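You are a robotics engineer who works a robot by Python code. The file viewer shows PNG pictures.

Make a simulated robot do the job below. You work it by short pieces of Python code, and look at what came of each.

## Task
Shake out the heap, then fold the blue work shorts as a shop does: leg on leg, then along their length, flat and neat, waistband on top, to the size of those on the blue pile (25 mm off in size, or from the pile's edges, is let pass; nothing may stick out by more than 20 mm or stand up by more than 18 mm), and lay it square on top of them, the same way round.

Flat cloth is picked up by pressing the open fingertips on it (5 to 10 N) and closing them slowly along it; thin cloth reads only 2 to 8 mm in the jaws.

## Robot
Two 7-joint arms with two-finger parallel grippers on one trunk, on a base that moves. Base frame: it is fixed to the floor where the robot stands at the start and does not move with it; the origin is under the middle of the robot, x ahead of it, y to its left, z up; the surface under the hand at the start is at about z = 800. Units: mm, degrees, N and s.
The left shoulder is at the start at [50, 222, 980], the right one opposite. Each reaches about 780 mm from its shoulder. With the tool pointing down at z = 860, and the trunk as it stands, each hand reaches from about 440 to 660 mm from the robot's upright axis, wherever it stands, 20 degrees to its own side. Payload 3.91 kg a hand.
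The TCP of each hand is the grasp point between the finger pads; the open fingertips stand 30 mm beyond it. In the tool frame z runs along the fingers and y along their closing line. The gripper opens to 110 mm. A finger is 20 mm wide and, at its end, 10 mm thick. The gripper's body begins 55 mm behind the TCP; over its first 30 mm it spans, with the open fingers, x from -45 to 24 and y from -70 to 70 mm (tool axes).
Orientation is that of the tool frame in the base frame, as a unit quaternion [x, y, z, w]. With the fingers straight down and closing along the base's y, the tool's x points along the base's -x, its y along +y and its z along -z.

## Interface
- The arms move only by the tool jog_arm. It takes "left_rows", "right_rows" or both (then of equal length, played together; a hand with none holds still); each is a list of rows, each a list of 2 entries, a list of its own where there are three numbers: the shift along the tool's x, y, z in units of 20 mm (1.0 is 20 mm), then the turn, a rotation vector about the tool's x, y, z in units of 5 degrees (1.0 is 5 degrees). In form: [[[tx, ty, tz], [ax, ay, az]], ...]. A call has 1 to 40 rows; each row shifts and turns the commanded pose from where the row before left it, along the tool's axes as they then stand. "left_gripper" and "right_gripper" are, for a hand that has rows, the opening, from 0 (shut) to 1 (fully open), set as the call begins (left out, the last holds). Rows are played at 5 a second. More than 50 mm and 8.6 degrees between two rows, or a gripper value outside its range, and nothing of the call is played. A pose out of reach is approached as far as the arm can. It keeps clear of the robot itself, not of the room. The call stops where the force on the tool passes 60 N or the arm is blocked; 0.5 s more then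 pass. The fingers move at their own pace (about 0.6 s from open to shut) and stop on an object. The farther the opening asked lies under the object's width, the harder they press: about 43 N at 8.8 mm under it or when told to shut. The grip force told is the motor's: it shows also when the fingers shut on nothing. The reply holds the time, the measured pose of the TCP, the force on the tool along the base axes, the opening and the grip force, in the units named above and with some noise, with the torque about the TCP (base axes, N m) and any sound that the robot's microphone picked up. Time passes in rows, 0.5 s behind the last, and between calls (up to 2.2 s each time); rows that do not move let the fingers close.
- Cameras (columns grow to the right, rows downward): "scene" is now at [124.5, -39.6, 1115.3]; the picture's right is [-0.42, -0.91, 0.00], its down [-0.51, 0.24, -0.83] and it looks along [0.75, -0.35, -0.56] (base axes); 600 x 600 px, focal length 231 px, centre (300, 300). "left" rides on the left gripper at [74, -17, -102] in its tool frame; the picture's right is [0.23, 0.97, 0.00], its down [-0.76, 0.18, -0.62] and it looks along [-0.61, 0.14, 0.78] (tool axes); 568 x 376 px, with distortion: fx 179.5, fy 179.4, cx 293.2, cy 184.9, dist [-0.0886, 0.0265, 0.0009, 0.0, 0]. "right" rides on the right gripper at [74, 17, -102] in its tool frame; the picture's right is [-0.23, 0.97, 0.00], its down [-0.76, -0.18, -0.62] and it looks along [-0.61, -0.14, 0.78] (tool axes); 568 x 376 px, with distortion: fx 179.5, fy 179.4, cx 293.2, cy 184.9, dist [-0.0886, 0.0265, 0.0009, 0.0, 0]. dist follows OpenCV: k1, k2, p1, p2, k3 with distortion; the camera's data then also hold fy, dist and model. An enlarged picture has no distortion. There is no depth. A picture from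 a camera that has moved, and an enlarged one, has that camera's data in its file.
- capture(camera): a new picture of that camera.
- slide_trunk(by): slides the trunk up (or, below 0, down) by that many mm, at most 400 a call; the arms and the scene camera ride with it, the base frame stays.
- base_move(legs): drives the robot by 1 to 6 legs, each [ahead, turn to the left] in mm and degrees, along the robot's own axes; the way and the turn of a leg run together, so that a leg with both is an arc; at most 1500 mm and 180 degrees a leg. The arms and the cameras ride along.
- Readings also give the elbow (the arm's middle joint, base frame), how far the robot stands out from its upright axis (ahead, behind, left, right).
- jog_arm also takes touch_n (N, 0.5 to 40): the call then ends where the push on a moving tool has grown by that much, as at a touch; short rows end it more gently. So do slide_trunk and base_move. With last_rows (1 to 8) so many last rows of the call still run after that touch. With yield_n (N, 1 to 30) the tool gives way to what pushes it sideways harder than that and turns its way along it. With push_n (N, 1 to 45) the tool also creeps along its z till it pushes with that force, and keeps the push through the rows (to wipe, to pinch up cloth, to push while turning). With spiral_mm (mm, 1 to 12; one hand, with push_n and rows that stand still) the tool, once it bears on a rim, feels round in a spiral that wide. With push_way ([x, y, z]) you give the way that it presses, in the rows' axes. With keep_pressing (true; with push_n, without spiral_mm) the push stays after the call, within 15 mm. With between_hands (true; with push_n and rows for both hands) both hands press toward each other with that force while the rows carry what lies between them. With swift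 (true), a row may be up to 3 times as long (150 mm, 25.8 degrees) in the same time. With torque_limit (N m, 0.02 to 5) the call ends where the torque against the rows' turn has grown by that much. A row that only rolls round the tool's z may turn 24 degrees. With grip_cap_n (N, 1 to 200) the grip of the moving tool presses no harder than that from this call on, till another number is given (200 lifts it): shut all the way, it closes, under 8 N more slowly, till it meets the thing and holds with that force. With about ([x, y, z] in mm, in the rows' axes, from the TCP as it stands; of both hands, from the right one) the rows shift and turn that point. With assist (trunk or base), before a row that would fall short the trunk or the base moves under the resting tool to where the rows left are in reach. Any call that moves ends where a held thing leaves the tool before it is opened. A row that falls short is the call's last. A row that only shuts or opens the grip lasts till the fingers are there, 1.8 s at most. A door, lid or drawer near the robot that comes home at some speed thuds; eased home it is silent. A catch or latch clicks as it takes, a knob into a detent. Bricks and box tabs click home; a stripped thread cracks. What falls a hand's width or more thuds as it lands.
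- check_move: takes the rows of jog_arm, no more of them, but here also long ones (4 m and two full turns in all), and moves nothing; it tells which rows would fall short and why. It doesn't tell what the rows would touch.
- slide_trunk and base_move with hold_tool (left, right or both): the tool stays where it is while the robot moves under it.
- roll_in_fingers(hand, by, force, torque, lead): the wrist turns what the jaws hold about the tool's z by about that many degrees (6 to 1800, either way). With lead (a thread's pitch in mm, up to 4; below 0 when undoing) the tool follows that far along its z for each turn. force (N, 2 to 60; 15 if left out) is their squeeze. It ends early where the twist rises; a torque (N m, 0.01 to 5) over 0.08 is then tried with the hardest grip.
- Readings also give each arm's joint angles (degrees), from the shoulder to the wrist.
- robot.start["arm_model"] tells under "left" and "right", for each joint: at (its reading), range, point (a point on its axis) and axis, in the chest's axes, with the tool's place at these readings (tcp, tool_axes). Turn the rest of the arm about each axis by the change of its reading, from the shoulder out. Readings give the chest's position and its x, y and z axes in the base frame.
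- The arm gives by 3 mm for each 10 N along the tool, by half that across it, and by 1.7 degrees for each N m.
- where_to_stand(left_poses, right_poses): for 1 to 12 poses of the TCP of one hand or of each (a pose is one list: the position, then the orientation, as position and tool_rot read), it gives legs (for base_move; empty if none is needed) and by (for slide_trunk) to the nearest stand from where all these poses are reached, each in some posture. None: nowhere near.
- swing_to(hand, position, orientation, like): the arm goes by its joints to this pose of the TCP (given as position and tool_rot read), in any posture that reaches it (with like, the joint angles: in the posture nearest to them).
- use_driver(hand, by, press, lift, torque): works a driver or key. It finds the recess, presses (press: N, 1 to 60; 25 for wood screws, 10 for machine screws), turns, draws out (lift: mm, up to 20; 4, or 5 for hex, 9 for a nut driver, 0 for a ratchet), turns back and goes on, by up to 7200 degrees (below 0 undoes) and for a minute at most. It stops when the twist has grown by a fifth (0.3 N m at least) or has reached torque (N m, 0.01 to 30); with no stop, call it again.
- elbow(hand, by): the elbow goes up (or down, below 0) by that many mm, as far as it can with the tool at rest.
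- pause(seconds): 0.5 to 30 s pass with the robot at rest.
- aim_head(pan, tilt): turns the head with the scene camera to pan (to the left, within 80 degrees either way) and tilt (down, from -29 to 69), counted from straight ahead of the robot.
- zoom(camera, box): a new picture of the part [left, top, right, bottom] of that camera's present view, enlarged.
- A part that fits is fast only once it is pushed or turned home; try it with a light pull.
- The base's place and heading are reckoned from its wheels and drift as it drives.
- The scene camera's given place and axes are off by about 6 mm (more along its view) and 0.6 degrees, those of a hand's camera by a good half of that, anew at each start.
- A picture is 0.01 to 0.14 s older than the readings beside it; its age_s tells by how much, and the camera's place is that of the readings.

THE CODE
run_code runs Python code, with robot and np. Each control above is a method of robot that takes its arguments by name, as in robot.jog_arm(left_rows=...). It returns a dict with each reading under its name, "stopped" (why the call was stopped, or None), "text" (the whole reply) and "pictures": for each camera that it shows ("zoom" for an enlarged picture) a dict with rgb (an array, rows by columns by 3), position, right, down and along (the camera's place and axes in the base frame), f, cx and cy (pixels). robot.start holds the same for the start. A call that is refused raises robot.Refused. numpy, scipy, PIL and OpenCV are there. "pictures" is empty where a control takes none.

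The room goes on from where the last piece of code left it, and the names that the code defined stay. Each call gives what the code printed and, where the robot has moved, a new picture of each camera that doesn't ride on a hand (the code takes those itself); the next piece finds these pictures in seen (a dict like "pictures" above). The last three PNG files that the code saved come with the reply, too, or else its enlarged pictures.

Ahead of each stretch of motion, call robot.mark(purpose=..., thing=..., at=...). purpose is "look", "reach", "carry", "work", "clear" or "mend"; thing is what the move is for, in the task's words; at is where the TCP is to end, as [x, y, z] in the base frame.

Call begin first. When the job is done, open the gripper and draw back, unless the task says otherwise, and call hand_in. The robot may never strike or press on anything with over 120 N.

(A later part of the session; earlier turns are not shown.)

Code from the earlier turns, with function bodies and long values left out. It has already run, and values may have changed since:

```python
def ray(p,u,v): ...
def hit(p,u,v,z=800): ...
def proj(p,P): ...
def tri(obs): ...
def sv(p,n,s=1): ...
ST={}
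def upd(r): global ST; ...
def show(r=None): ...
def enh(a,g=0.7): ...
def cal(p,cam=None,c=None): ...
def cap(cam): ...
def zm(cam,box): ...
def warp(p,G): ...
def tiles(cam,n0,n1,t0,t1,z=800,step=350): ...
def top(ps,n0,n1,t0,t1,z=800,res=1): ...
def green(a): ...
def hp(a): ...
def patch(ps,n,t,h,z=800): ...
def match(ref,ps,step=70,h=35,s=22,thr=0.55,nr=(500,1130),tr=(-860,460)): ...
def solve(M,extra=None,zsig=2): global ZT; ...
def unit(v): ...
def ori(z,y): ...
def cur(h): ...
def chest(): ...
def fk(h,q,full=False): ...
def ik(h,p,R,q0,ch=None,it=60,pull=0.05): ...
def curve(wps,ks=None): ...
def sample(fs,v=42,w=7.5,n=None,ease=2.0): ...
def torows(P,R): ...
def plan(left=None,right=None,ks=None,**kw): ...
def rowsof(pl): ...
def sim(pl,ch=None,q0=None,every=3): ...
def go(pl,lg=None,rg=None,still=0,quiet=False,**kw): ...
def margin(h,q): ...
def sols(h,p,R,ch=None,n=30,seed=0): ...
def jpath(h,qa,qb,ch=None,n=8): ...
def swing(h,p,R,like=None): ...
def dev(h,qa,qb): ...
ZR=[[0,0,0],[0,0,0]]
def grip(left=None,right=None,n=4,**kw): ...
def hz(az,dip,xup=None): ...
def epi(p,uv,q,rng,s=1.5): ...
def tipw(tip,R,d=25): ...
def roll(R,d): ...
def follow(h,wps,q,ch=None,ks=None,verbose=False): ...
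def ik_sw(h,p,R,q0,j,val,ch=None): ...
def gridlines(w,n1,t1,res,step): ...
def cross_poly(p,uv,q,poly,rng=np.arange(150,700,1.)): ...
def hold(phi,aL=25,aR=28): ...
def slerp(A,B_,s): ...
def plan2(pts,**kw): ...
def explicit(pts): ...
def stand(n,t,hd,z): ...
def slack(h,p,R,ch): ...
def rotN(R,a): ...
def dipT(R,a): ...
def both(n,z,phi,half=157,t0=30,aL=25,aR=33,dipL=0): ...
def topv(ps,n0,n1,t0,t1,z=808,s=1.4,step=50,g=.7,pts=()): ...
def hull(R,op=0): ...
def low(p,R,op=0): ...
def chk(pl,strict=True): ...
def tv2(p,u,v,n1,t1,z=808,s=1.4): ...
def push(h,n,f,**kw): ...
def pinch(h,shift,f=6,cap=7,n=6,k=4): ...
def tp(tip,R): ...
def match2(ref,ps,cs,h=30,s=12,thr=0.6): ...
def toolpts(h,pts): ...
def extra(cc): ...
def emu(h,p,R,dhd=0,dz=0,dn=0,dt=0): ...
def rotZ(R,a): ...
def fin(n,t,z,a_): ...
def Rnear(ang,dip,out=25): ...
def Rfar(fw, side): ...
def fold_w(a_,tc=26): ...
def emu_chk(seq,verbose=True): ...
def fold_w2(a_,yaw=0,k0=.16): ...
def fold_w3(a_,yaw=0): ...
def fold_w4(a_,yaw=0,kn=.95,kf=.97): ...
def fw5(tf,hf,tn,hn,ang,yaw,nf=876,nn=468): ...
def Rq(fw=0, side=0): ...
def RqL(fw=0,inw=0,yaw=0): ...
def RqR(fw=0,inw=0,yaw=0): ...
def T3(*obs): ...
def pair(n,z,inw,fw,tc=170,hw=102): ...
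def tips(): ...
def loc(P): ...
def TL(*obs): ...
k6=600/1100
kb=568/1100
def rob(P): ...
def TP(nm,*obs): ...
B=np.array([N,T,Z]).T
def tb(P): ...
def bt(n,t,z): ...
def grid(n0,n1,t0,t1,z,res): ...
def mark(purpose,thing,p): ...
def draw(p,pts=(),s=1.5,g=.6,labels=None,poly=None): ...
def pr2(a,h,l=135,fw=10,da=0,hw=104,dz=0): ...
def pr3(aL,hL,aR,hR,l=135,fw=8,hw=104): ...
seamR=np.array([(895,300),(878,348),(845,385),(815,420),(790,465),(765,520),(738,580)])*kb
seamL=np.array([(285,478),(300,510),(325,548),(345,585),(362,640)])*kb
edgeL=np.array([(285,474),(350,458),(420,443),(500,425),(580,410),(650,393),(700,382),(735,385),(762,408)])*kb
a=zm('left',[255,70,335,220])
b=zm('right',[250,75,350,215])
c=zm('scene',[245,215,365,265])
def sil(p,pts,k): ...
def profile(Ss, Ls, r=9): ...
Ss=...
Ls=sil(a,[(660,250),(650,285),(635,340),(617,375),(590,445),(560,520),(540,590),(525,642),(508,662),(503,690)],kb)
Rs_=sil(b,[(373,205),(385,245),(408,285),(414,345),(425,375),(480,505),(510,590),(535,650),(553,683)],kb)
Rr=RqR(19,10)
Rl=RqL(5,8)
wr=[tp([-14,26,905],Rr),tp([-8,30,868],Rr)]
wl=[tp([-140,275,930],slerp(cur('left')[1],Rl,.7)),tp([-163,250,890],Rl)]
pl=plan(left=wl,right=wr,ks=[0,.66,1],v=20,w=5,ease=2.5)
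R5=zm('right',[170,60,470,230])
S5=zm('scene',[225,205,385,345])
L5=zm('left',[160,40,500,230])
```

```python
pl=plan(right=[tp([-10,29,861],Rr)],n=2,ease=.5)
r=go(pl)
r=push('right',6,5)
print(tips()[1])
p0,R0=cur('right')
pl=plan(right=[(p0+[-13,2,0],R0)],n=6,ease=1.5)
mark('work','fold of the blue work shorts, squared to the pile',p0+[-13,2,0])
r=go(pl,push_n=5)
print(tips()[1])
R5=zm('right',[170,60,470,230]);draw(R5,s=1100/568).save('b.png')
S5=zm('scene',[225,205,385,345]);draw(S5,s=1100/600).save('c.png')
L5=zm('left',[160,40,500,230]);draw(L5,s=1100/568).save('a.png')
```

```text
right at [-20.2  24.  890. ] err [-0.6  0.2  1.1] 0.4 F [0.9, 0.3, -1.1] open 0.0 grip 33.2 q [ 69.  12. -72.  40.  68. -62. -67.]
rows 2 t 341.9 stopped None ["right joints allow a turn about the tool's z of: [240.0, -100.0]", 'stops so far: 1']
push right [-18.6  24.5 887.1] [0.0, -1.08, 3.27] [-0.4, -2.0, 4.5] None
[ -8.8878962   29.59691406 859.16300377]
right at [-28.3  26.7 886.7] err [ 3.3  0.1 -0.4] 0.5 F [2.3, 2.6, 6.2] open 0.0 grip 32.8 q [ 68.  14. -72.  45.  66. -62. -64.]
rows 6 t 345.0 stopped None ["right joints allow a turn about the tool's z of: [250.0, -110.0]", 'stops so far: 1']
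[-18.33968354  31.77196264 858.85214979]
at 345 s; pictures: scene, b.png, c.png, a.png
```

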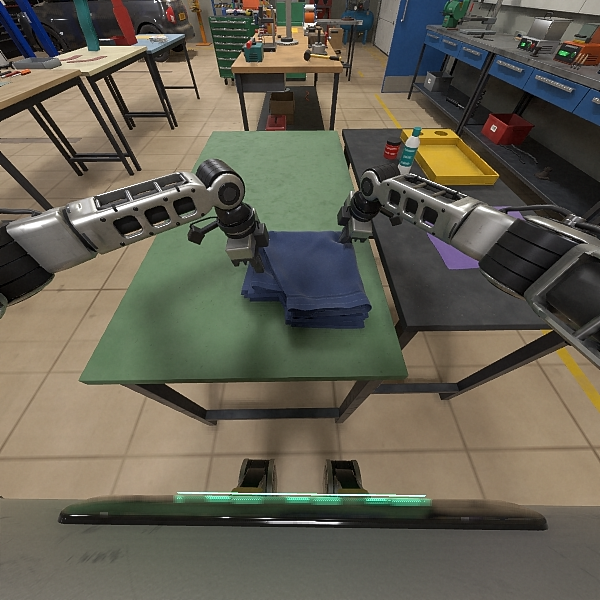

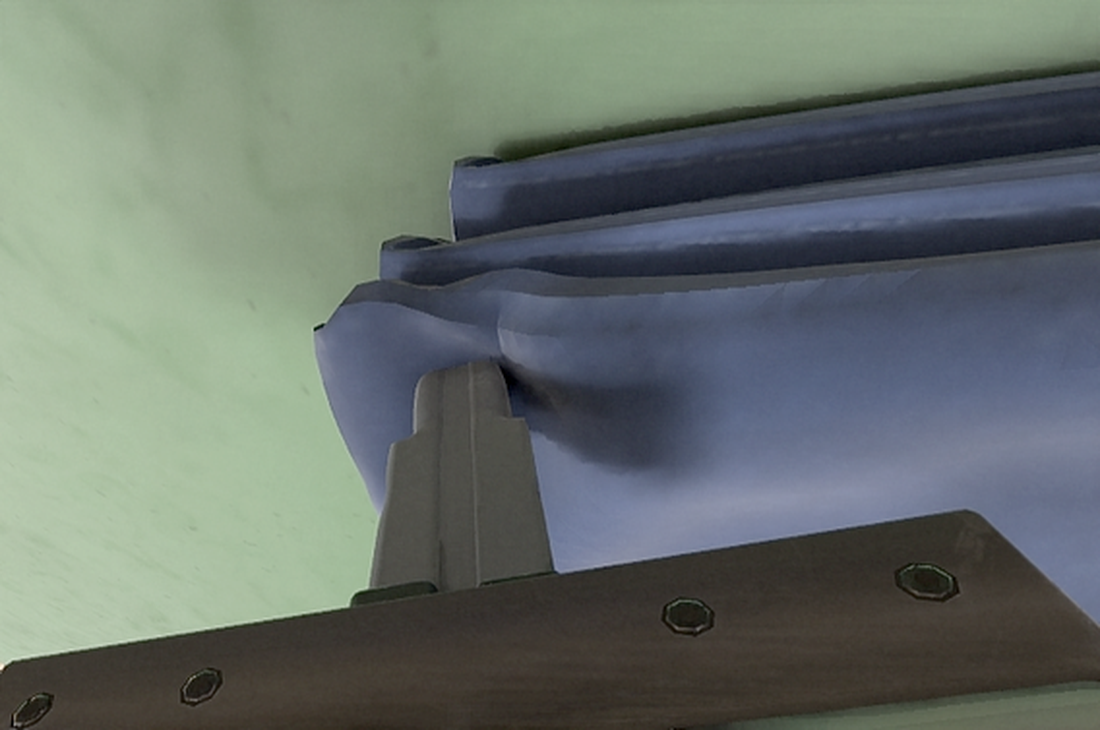

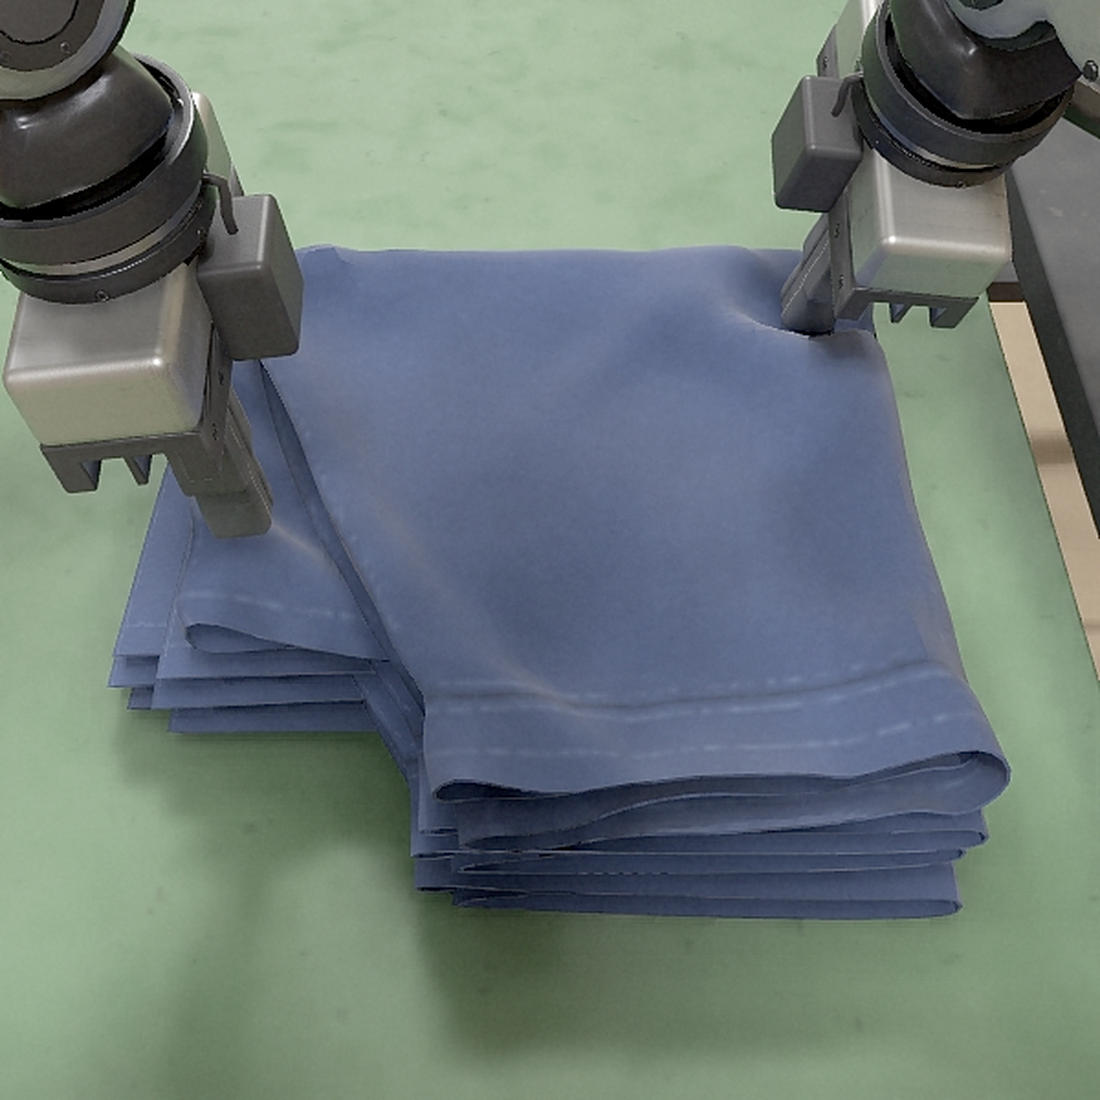

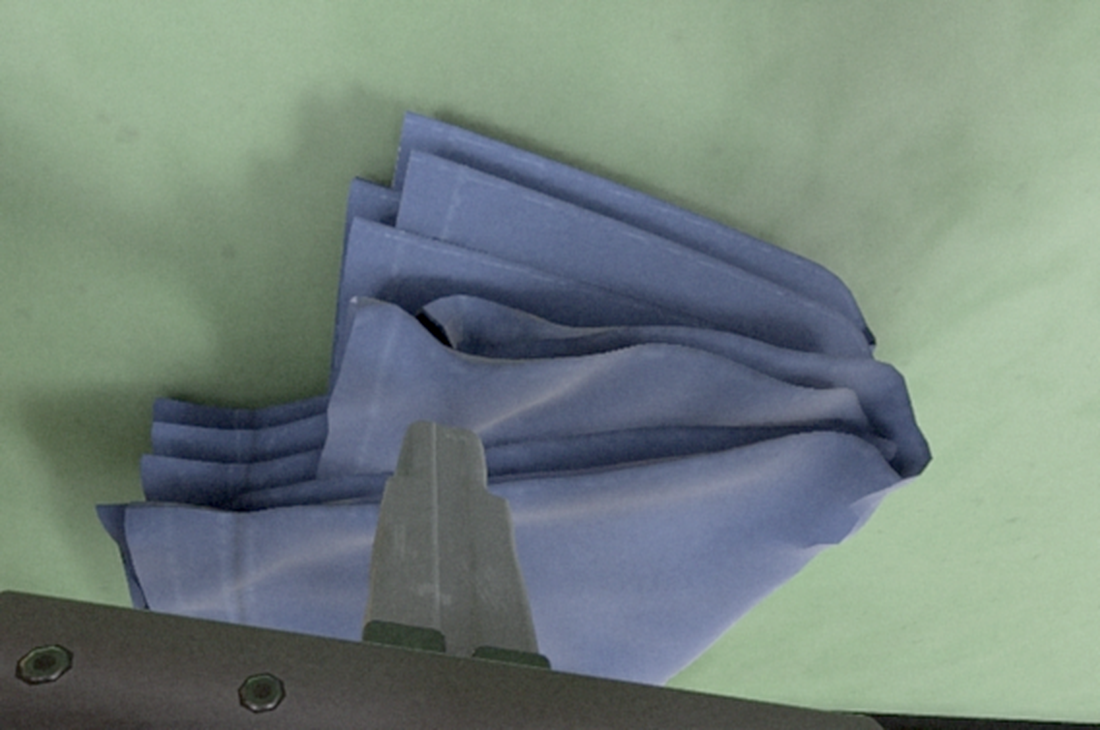

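```python
w=tp([-163,250,857],Rl)
pl=plan(left=[w],v=12,ease=1.5);chk(pl)
mark('work','legs of the blue work shorts, drawn out flat',w[0]+[-6,22,0])
r=go(pl)
r=push('left',5,7);print(tips()[0])
p0,R0=cur('left')
pl=plan(left=[(p0+[-7,22,0],R0)],n=7,ease=1.5)
r=go(pl,push_n=7)
print(tips()[0])
R5=zm('right',[170,60,470,230]);draw(R5,s=1100/568).save('b.png')
S5=zm('scene',[225,205,385,345]);draw(S5,s=1100/600).save('c.png')
L5=zm('left',[160,40,500,230]);draw(L5,s=1100/568).save('a.png')
```

```text
5 rows: every row is in reach
left at [-165.7  253.7  886.8] err [-0.1 -0.5  0.2] 0.6 F [1.4, 0.8, 1.5] open 0.0 grip 32.8 q [ 65.  28. -78.  83.  69. -78. -36.]
rows 5 t 346.3 stopped None ["left joints allow a turn about the tool's z of: [140.0, -260.0]", 'stops so far: 1']
push left [-165.6  253.4  883.5] [1.34, -0.19, 4.12] [0.4, 0.3, 7.8] None
[-163.13292706  249.39705734  853.87488079]
left at [-171.   272.   882.5] err [ 1.6 -3.4 -1. ] 0.5 F [5.4, 0.2, 7.2] open 0.0 grip 33.0 q [ 64.  32. -78.  85.  69. -77. -37.]
rows 7 t 349.3 stopped None ["left joints allow a turn about the tool's z of: [130.0, -260.0]", 'stops so far: 1']
[-168.42111062  267.77354333  852.91541797]
at 349 s; pictures: scene, b.png, c.png, a.png
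```

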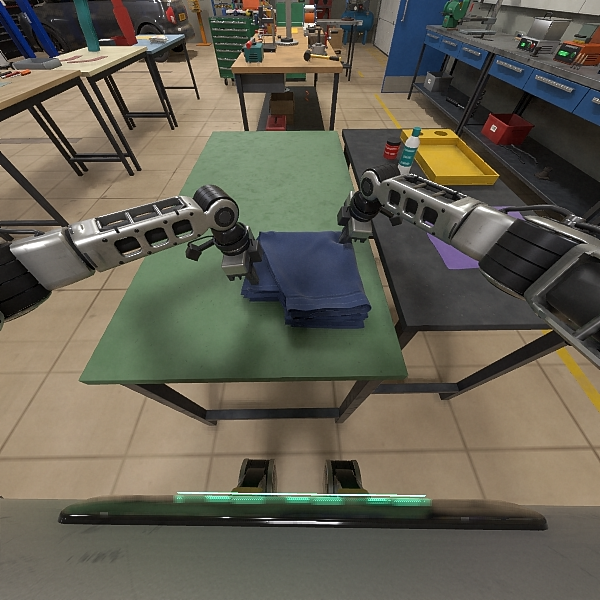

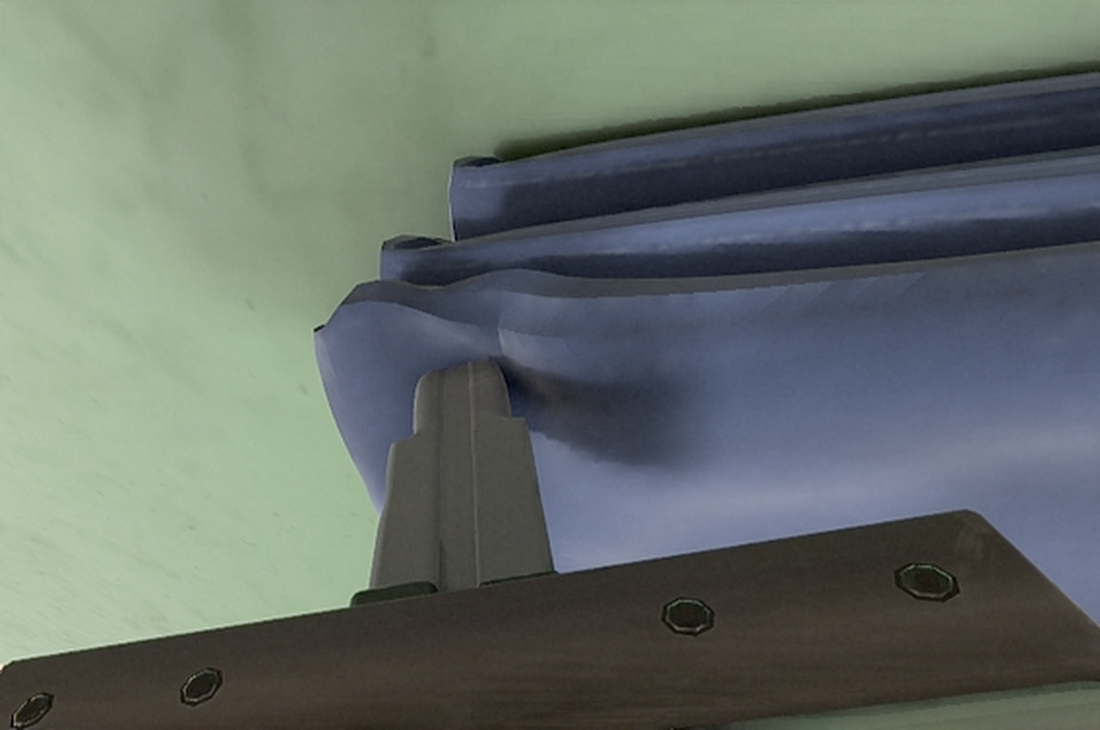

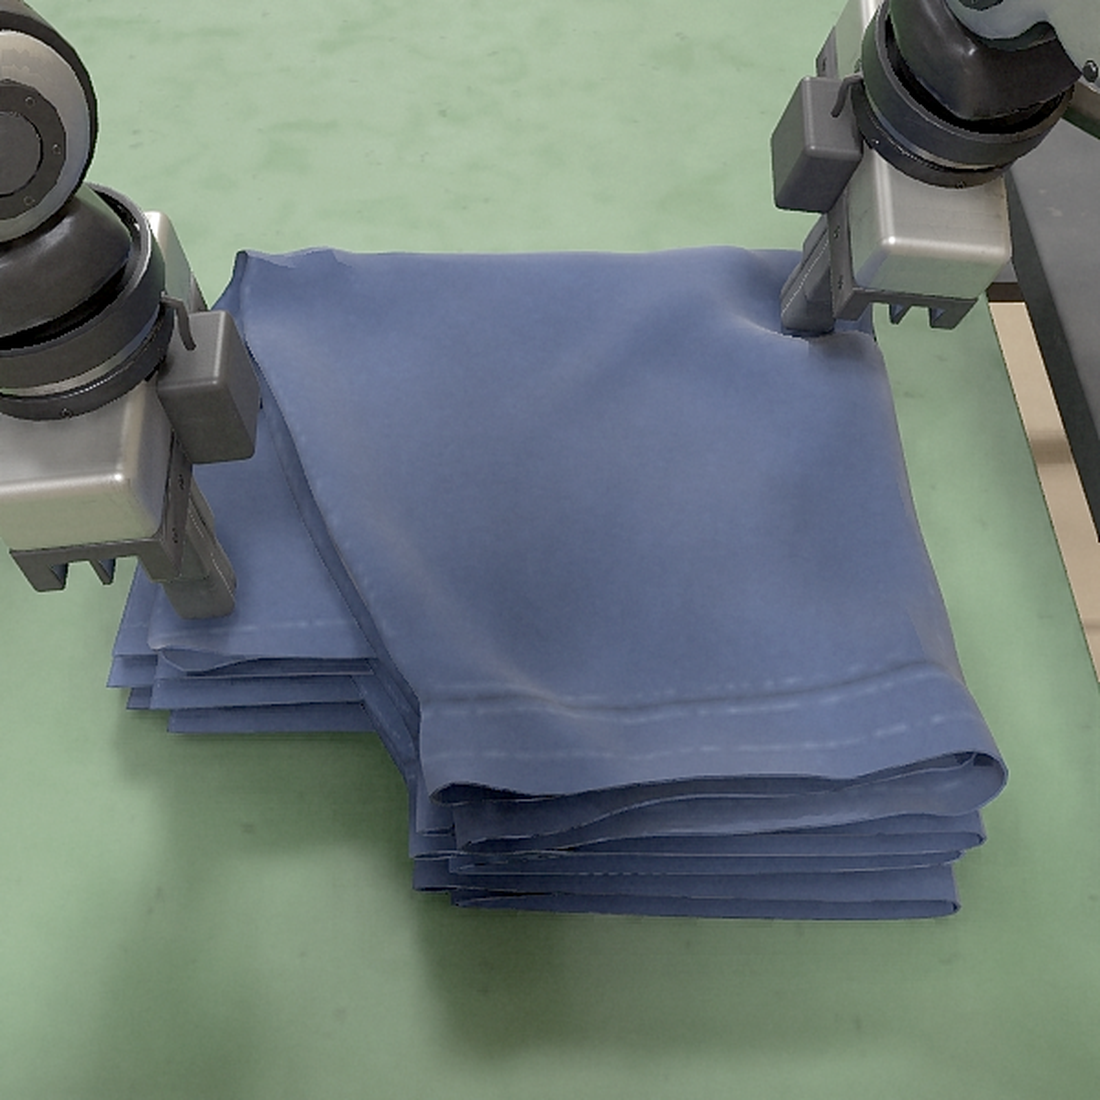

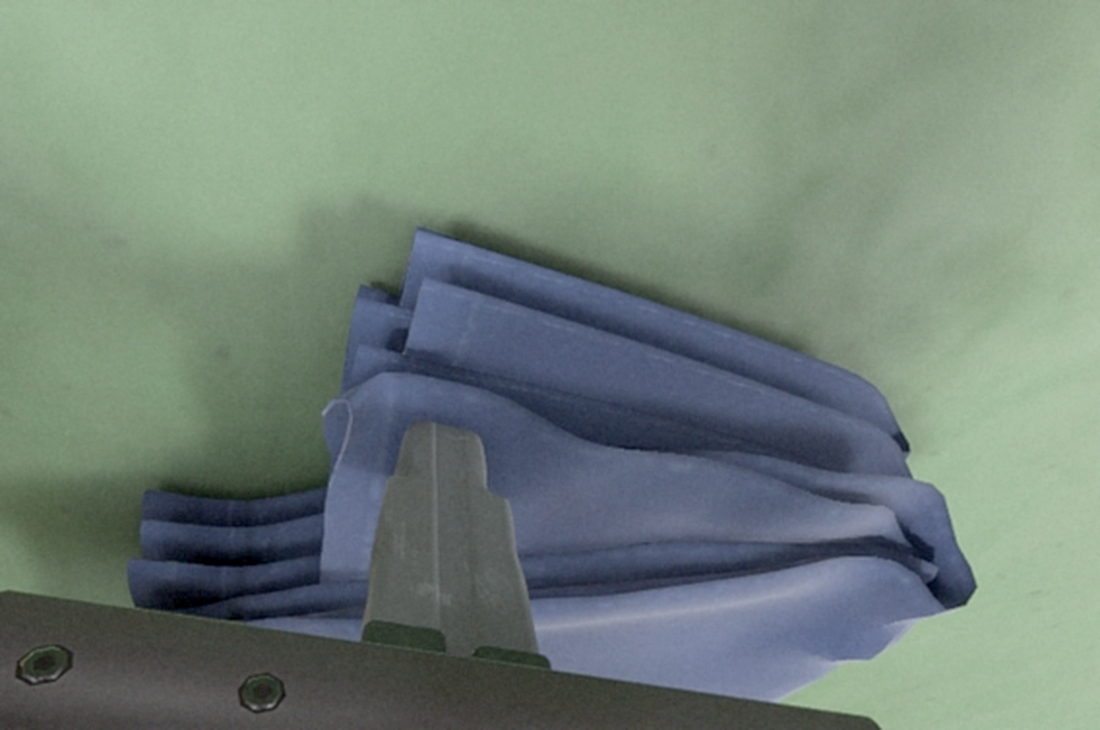

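```python
p0,R0=cur('left')
pl=plan(left=[(p0+[-2,11,0],R0)],n=4,ease=1.2)
r=go(pl,push_n=7);print(tips()[0])
pL,RL=cur('left');pR,RR=cur('right')
Rl2=RqL(17,10);Rr2=RqR(3,8)
wl=[(pL+[0,1,32],RL),tp([-85,272,915],slerp(RL,Rl2,.55)),tp([-20,250,903],Rl2)]
wr=[(pR+[-3,0,32],RR),tp([-130,18,920],slerp(RR,Rr2,.5)),tp([-238,16,903],Rr2)]
pl=plan(left=wl,right=wr,ks=[0,.2,.6,1],v=28,w=5,ease=2.5);chk(pl)
mark('reach','fold and waistband of the blue work shorts',wr[-1][0])
r=go(pl,still=1)
R5=cap('right');draw(R5,s=1.9).save('b.png')
S5=zm('scene',[225,205,385,345]);draw(S5,s=1100/600).save('c.png')
L5=cap('left');draw(L5,s=1.9).save('a.png')
```

```text
left at [-173.2  282.8  881.1] err [-0.2 -0.2 -1.4] 0.2 F [4.1, 1.1, 6.0] open 0.0 grip 32.7 q [ 63.  34. -77.  86.  69. -76. -38.]
rows 4 t 350.4 stopped None ["left joints allow a turn about the tool's z of: [130.0, -260.0]", 'stops so far: 1']
[-170.6912948   278.57094829  851.51219248]
12 rows: every row is in reach
left at [-28.7 257.8 926.9] err [-0.1  2.6 -4.4] 0.4 F [2.7, 1.1, 0.6] open 0.0 grip 32.8 q [ 72.  15. -73.  49.  67. -68. -57.]
right at [-240.6   11.3  929.7] err [-1.1 -0.5 -3. ] 0.6 F [0.5, 0.4, -1.5] open 0.0 grip 33.2 q [ 62.  42. -72. 105.  72. -86. -32.]
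rows 13 t 353.2 stopped None ["left joints allow a turn about the tool's z of: [110.0, -240.0]", "right joints allow a turn about the tool's z of: [220.0, -140.0]", 'stops so far: 1']
at 353 s; pictures: scene, b.png, c.png, a.png
```

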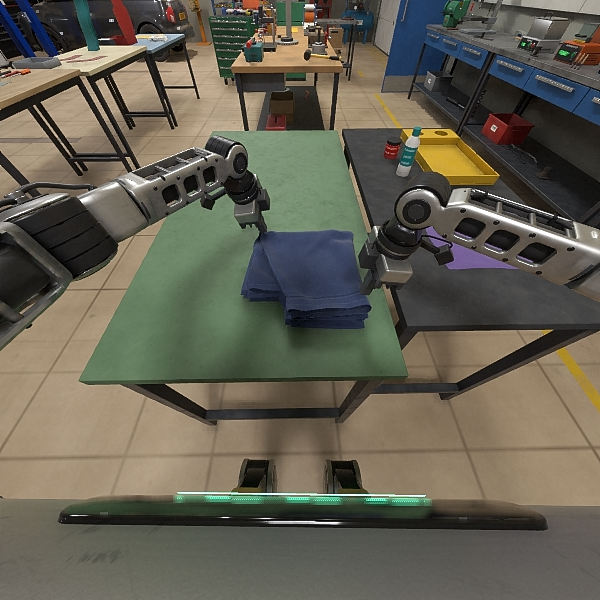

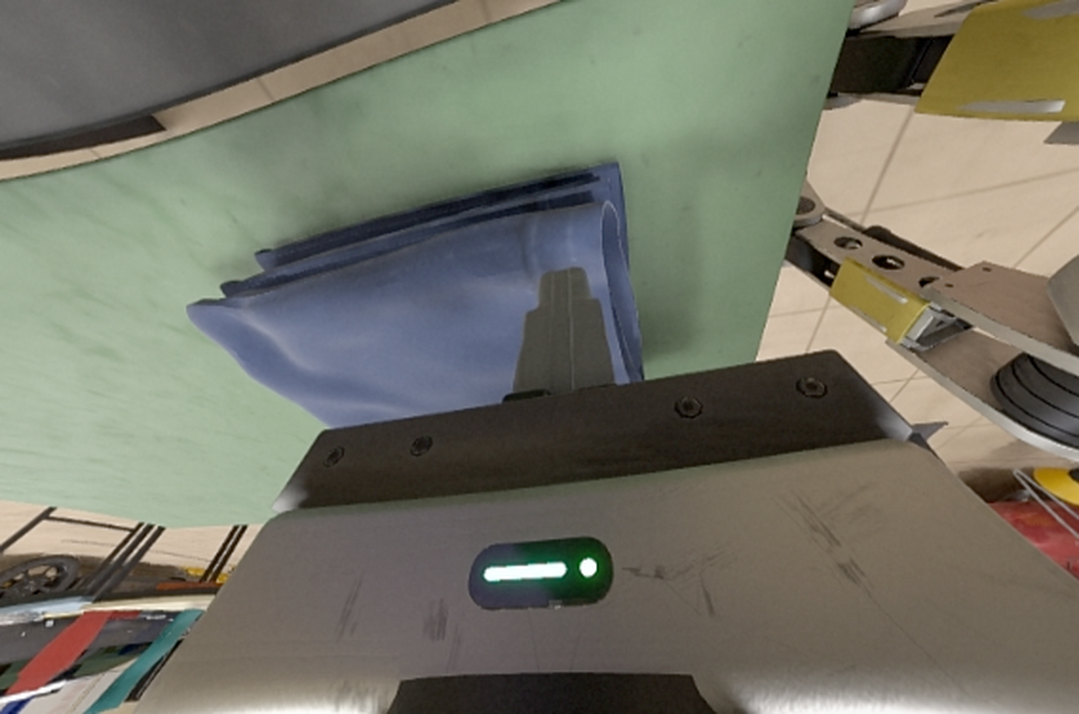

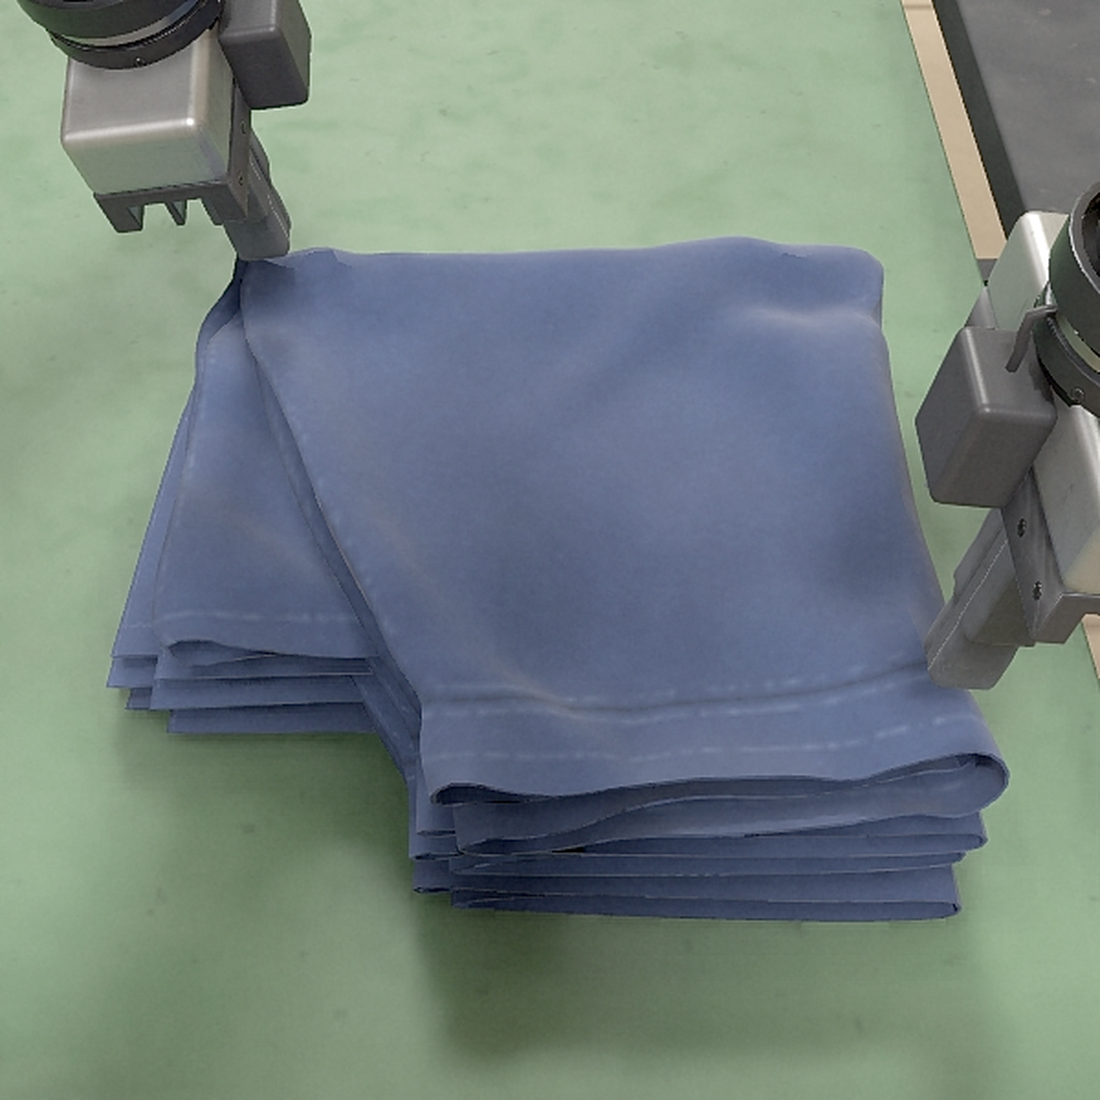

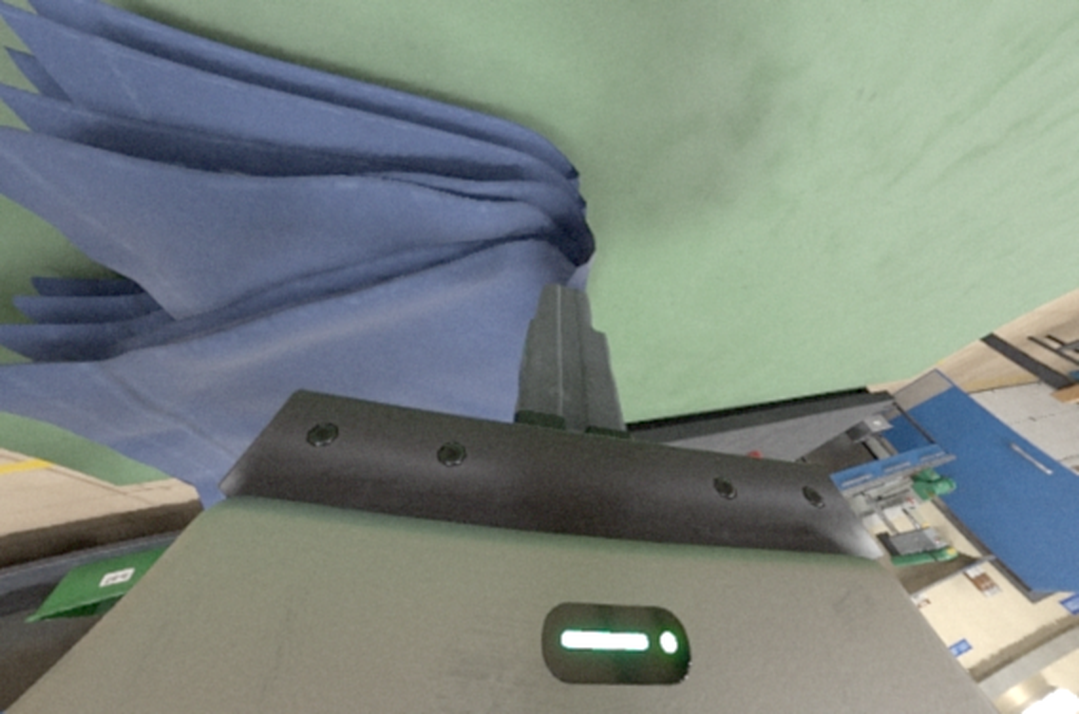

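```python
wl=[tp([-19,249,880],Rl2),tp([-10,248,860],Rl2)]
wr=[tp([-240,13,878],Rr2),tp([-241,11,857],Rr2)]
pl=plan(left=wl,right=wr,ks=[0,.5,1],v=10,ease=1.5);chk(pl)
mark('work','fold and waistband of the blue work shorts, pressed flat',wr[-1][0])
r=go(pl)
r=upd(robot.jog_arm(left_rows=[ZR]*7,right_rows=[ZR]*7,push_n=10))
print(tips(),ST['left_ft_force'],ST['right_ft_force'],r['stopped'])
R5=zm('right',[80,60,400,240]);draw(R5,s=1100/568).save('b.png')
S5=zm('scene',[225,205,385,345]);draw(S5,s=1100/600).save('c.png')
L5=zm('left',[120,40,400,220]);draw(L5,s=1100/568).save('a.png')
```

```text
6 rows: every row is in reach
left at [-19.2 252.7 888.1] err [-0.5 -0.6 -0.2] 0.2 F [0.6, 0.5, 3.4] open 0.0 grip 33.2 q [ 70.   9. -72.  37.  68. -63. -64.]
right at [-243.     7.8  887. ] err [-0.5  0.9  0.3] 0.2 F [-2.6, 0.5, -0.8] open 0.0 grip 33.2 q [ 58.  42. -74. 102.  68. -81. -34.]
rows 6 t 354.9 stopped None ["left joints allow a turn about the tool's z of: [110.0, -240.0]", "right joints allow a turn about the tool's z of: [240.0, -140.0]", 'stops so far: 1']
[array([ -8.69844476, 246.69808186, 857.47174584]), array([-240.73359699,   13.01628916,  854.04129945])] [-0.4, 0.0, 9.7] [-1.5, -2.7, 10.9] None
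at 357 s; pictures: scene, b.png, c.png, a.png
```

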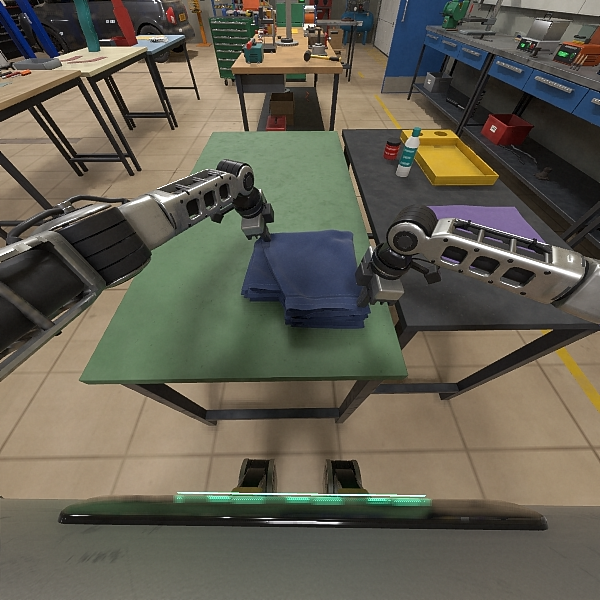

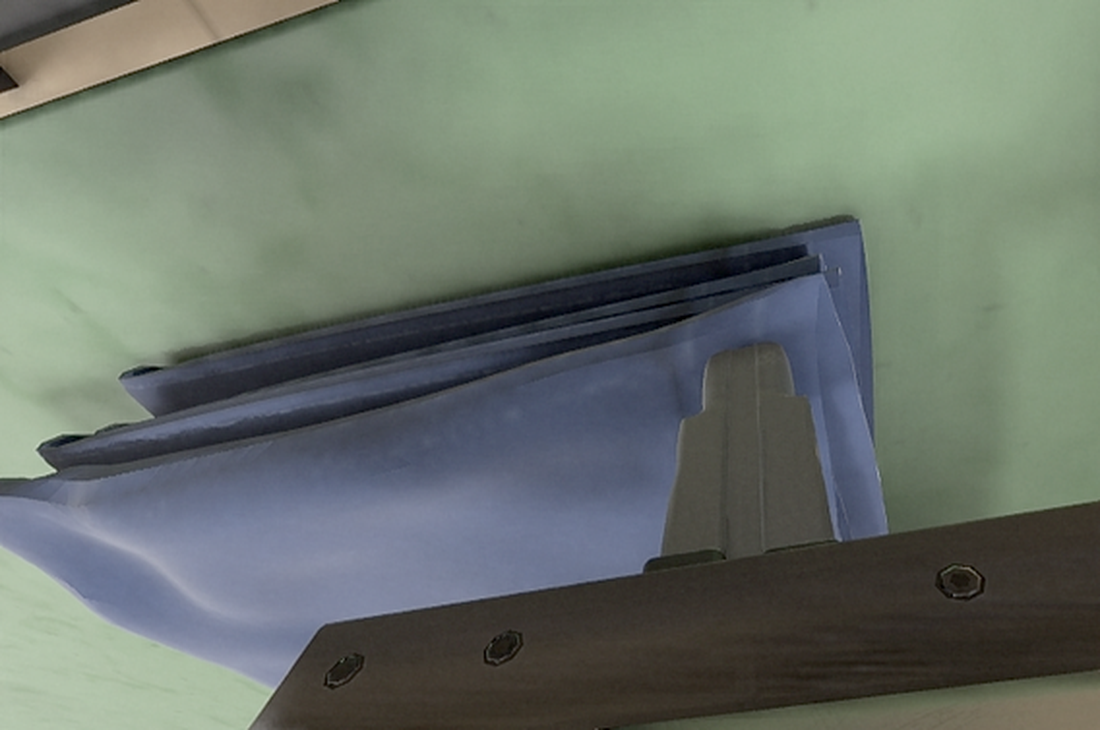

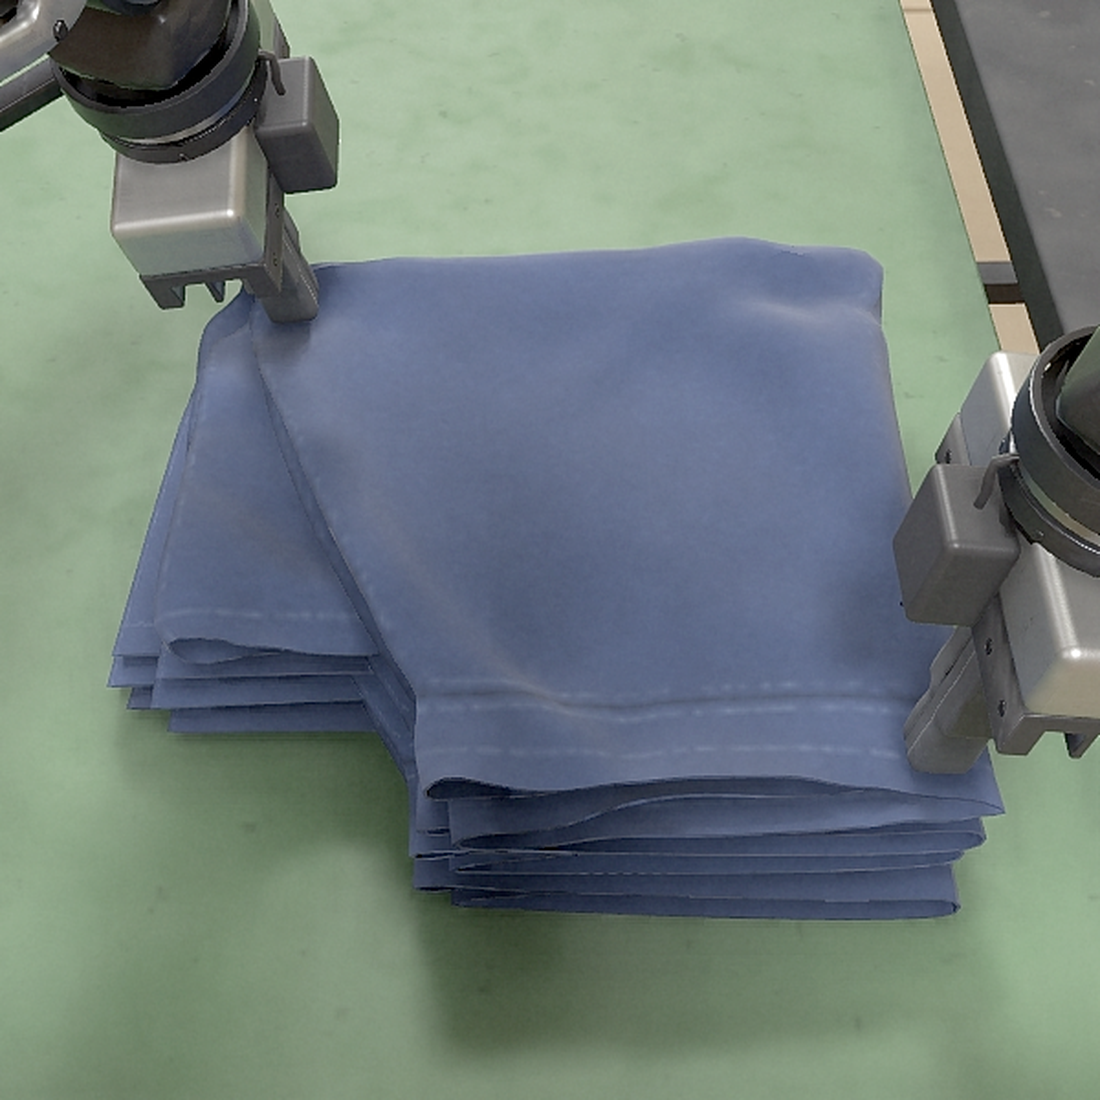

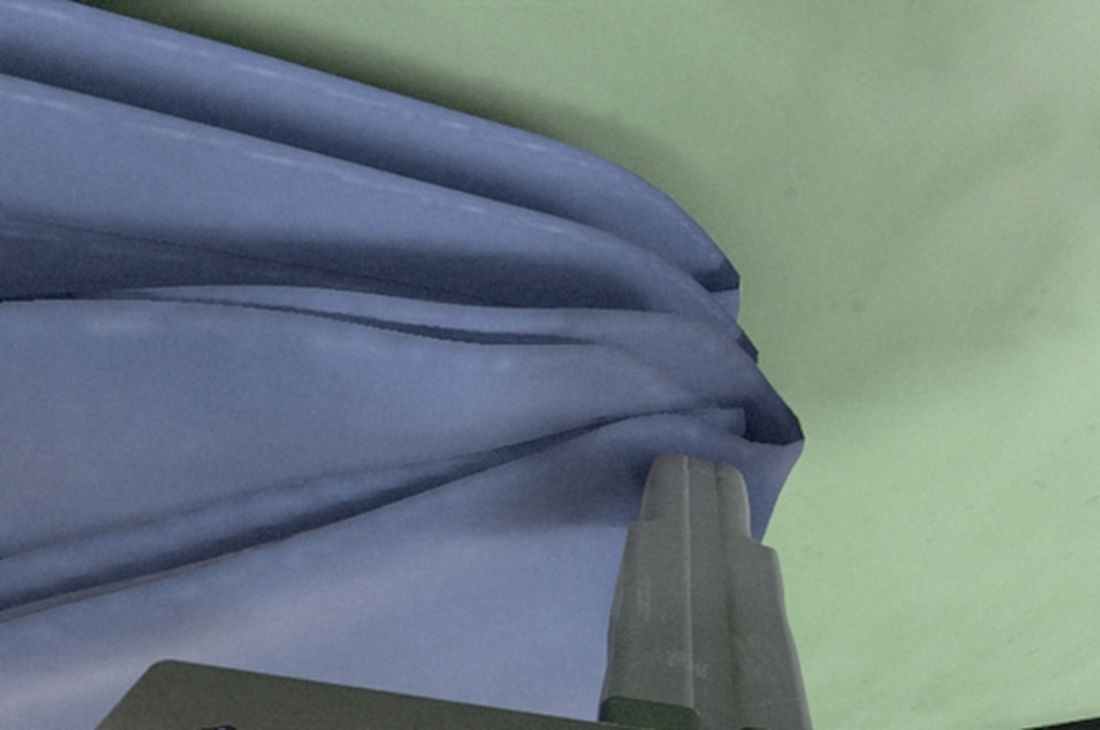

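```python
p0,R0=cur('right')
pl=plan(right=[(p0+[-11,0,0],R0)],n=4,ease=1.2)
mark('work','waistband of the blue work shorts, smoothed',p0+[-11,0,0])
r=go(pl,push_n=7);print(tips()[1])
pL,RL=cur('left');pR,RR=cur('right')
wl=[(pL+[-6,2,34],RL),([-85,305,1000],RqL(14,14))]
wr=[(pR+[0,-2,34],RR),([-130,-45,990],RqR(12,14))]
pl=plan(left=wl,right=wr,ks=[0,.25,1],v=26,w=5,ease=2.5);chk(pl)
mark('clear','blue work shorts',wr[-1][0])
r=go(pl,lg=26/110,rg=26/110,still=2)
L5=zm('left',[110,10,400,220]);draw(L5,s=1100/568).save('a.png')
R5=zm('right',[150,20,470,230]);draw(R5,s=1100/568).save('b.png')
S5=zm('scene',[225,205,385,345]);draw(S5,s=1100/600).save('c.png')
```

```text
right at [-251.9    8.7  883.6] err [ 1.5 -0.1 -0.1] 0.6 F [1.4, 1.5, 4.6] open 0.0 grip 32.9 q [ 56.  42. -74. 105.  66. -80. -33.]
rows 4 t 357.7 stopped None ["right joints allow a turn about the tool's z of: [240.0, -140.0]", 'stops so far: 1']
[-249.93446023   12.96194256  853.96873214]
10 rows: every row is in reach
left at [-84.7 304.7 995.7] err [ 0.3 -0.3 -4.3] 0.3 F [0.7, 1.5, 1.1] open 25.9 grip 0.1 q [ 72.  32. -66.  76.  73. -80. -52.]
right at [-130.3  -45.   983.8] err [-0.3  0.  -6.2] 0.8 F [-1.7, -0.6, -2.1] open 25.9 grip 0.0 q [ 68.  41. -64.  84.  76. -82. -54.]
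rows 12 t 360.5 stopped None ['left_mean force: [0.42, 1.57, 1.22]', 'right_mean force: [-1.71, -0.85, -1.94]', "left joints allow a turn about the tool's z of: [120.0, -230.0]", "right joints allow a turn about the tool's z of: [230.0, -110.0]", 'stops so far: 1']
at 361 s; pictures: scene, a.png, b.png, c.png
```

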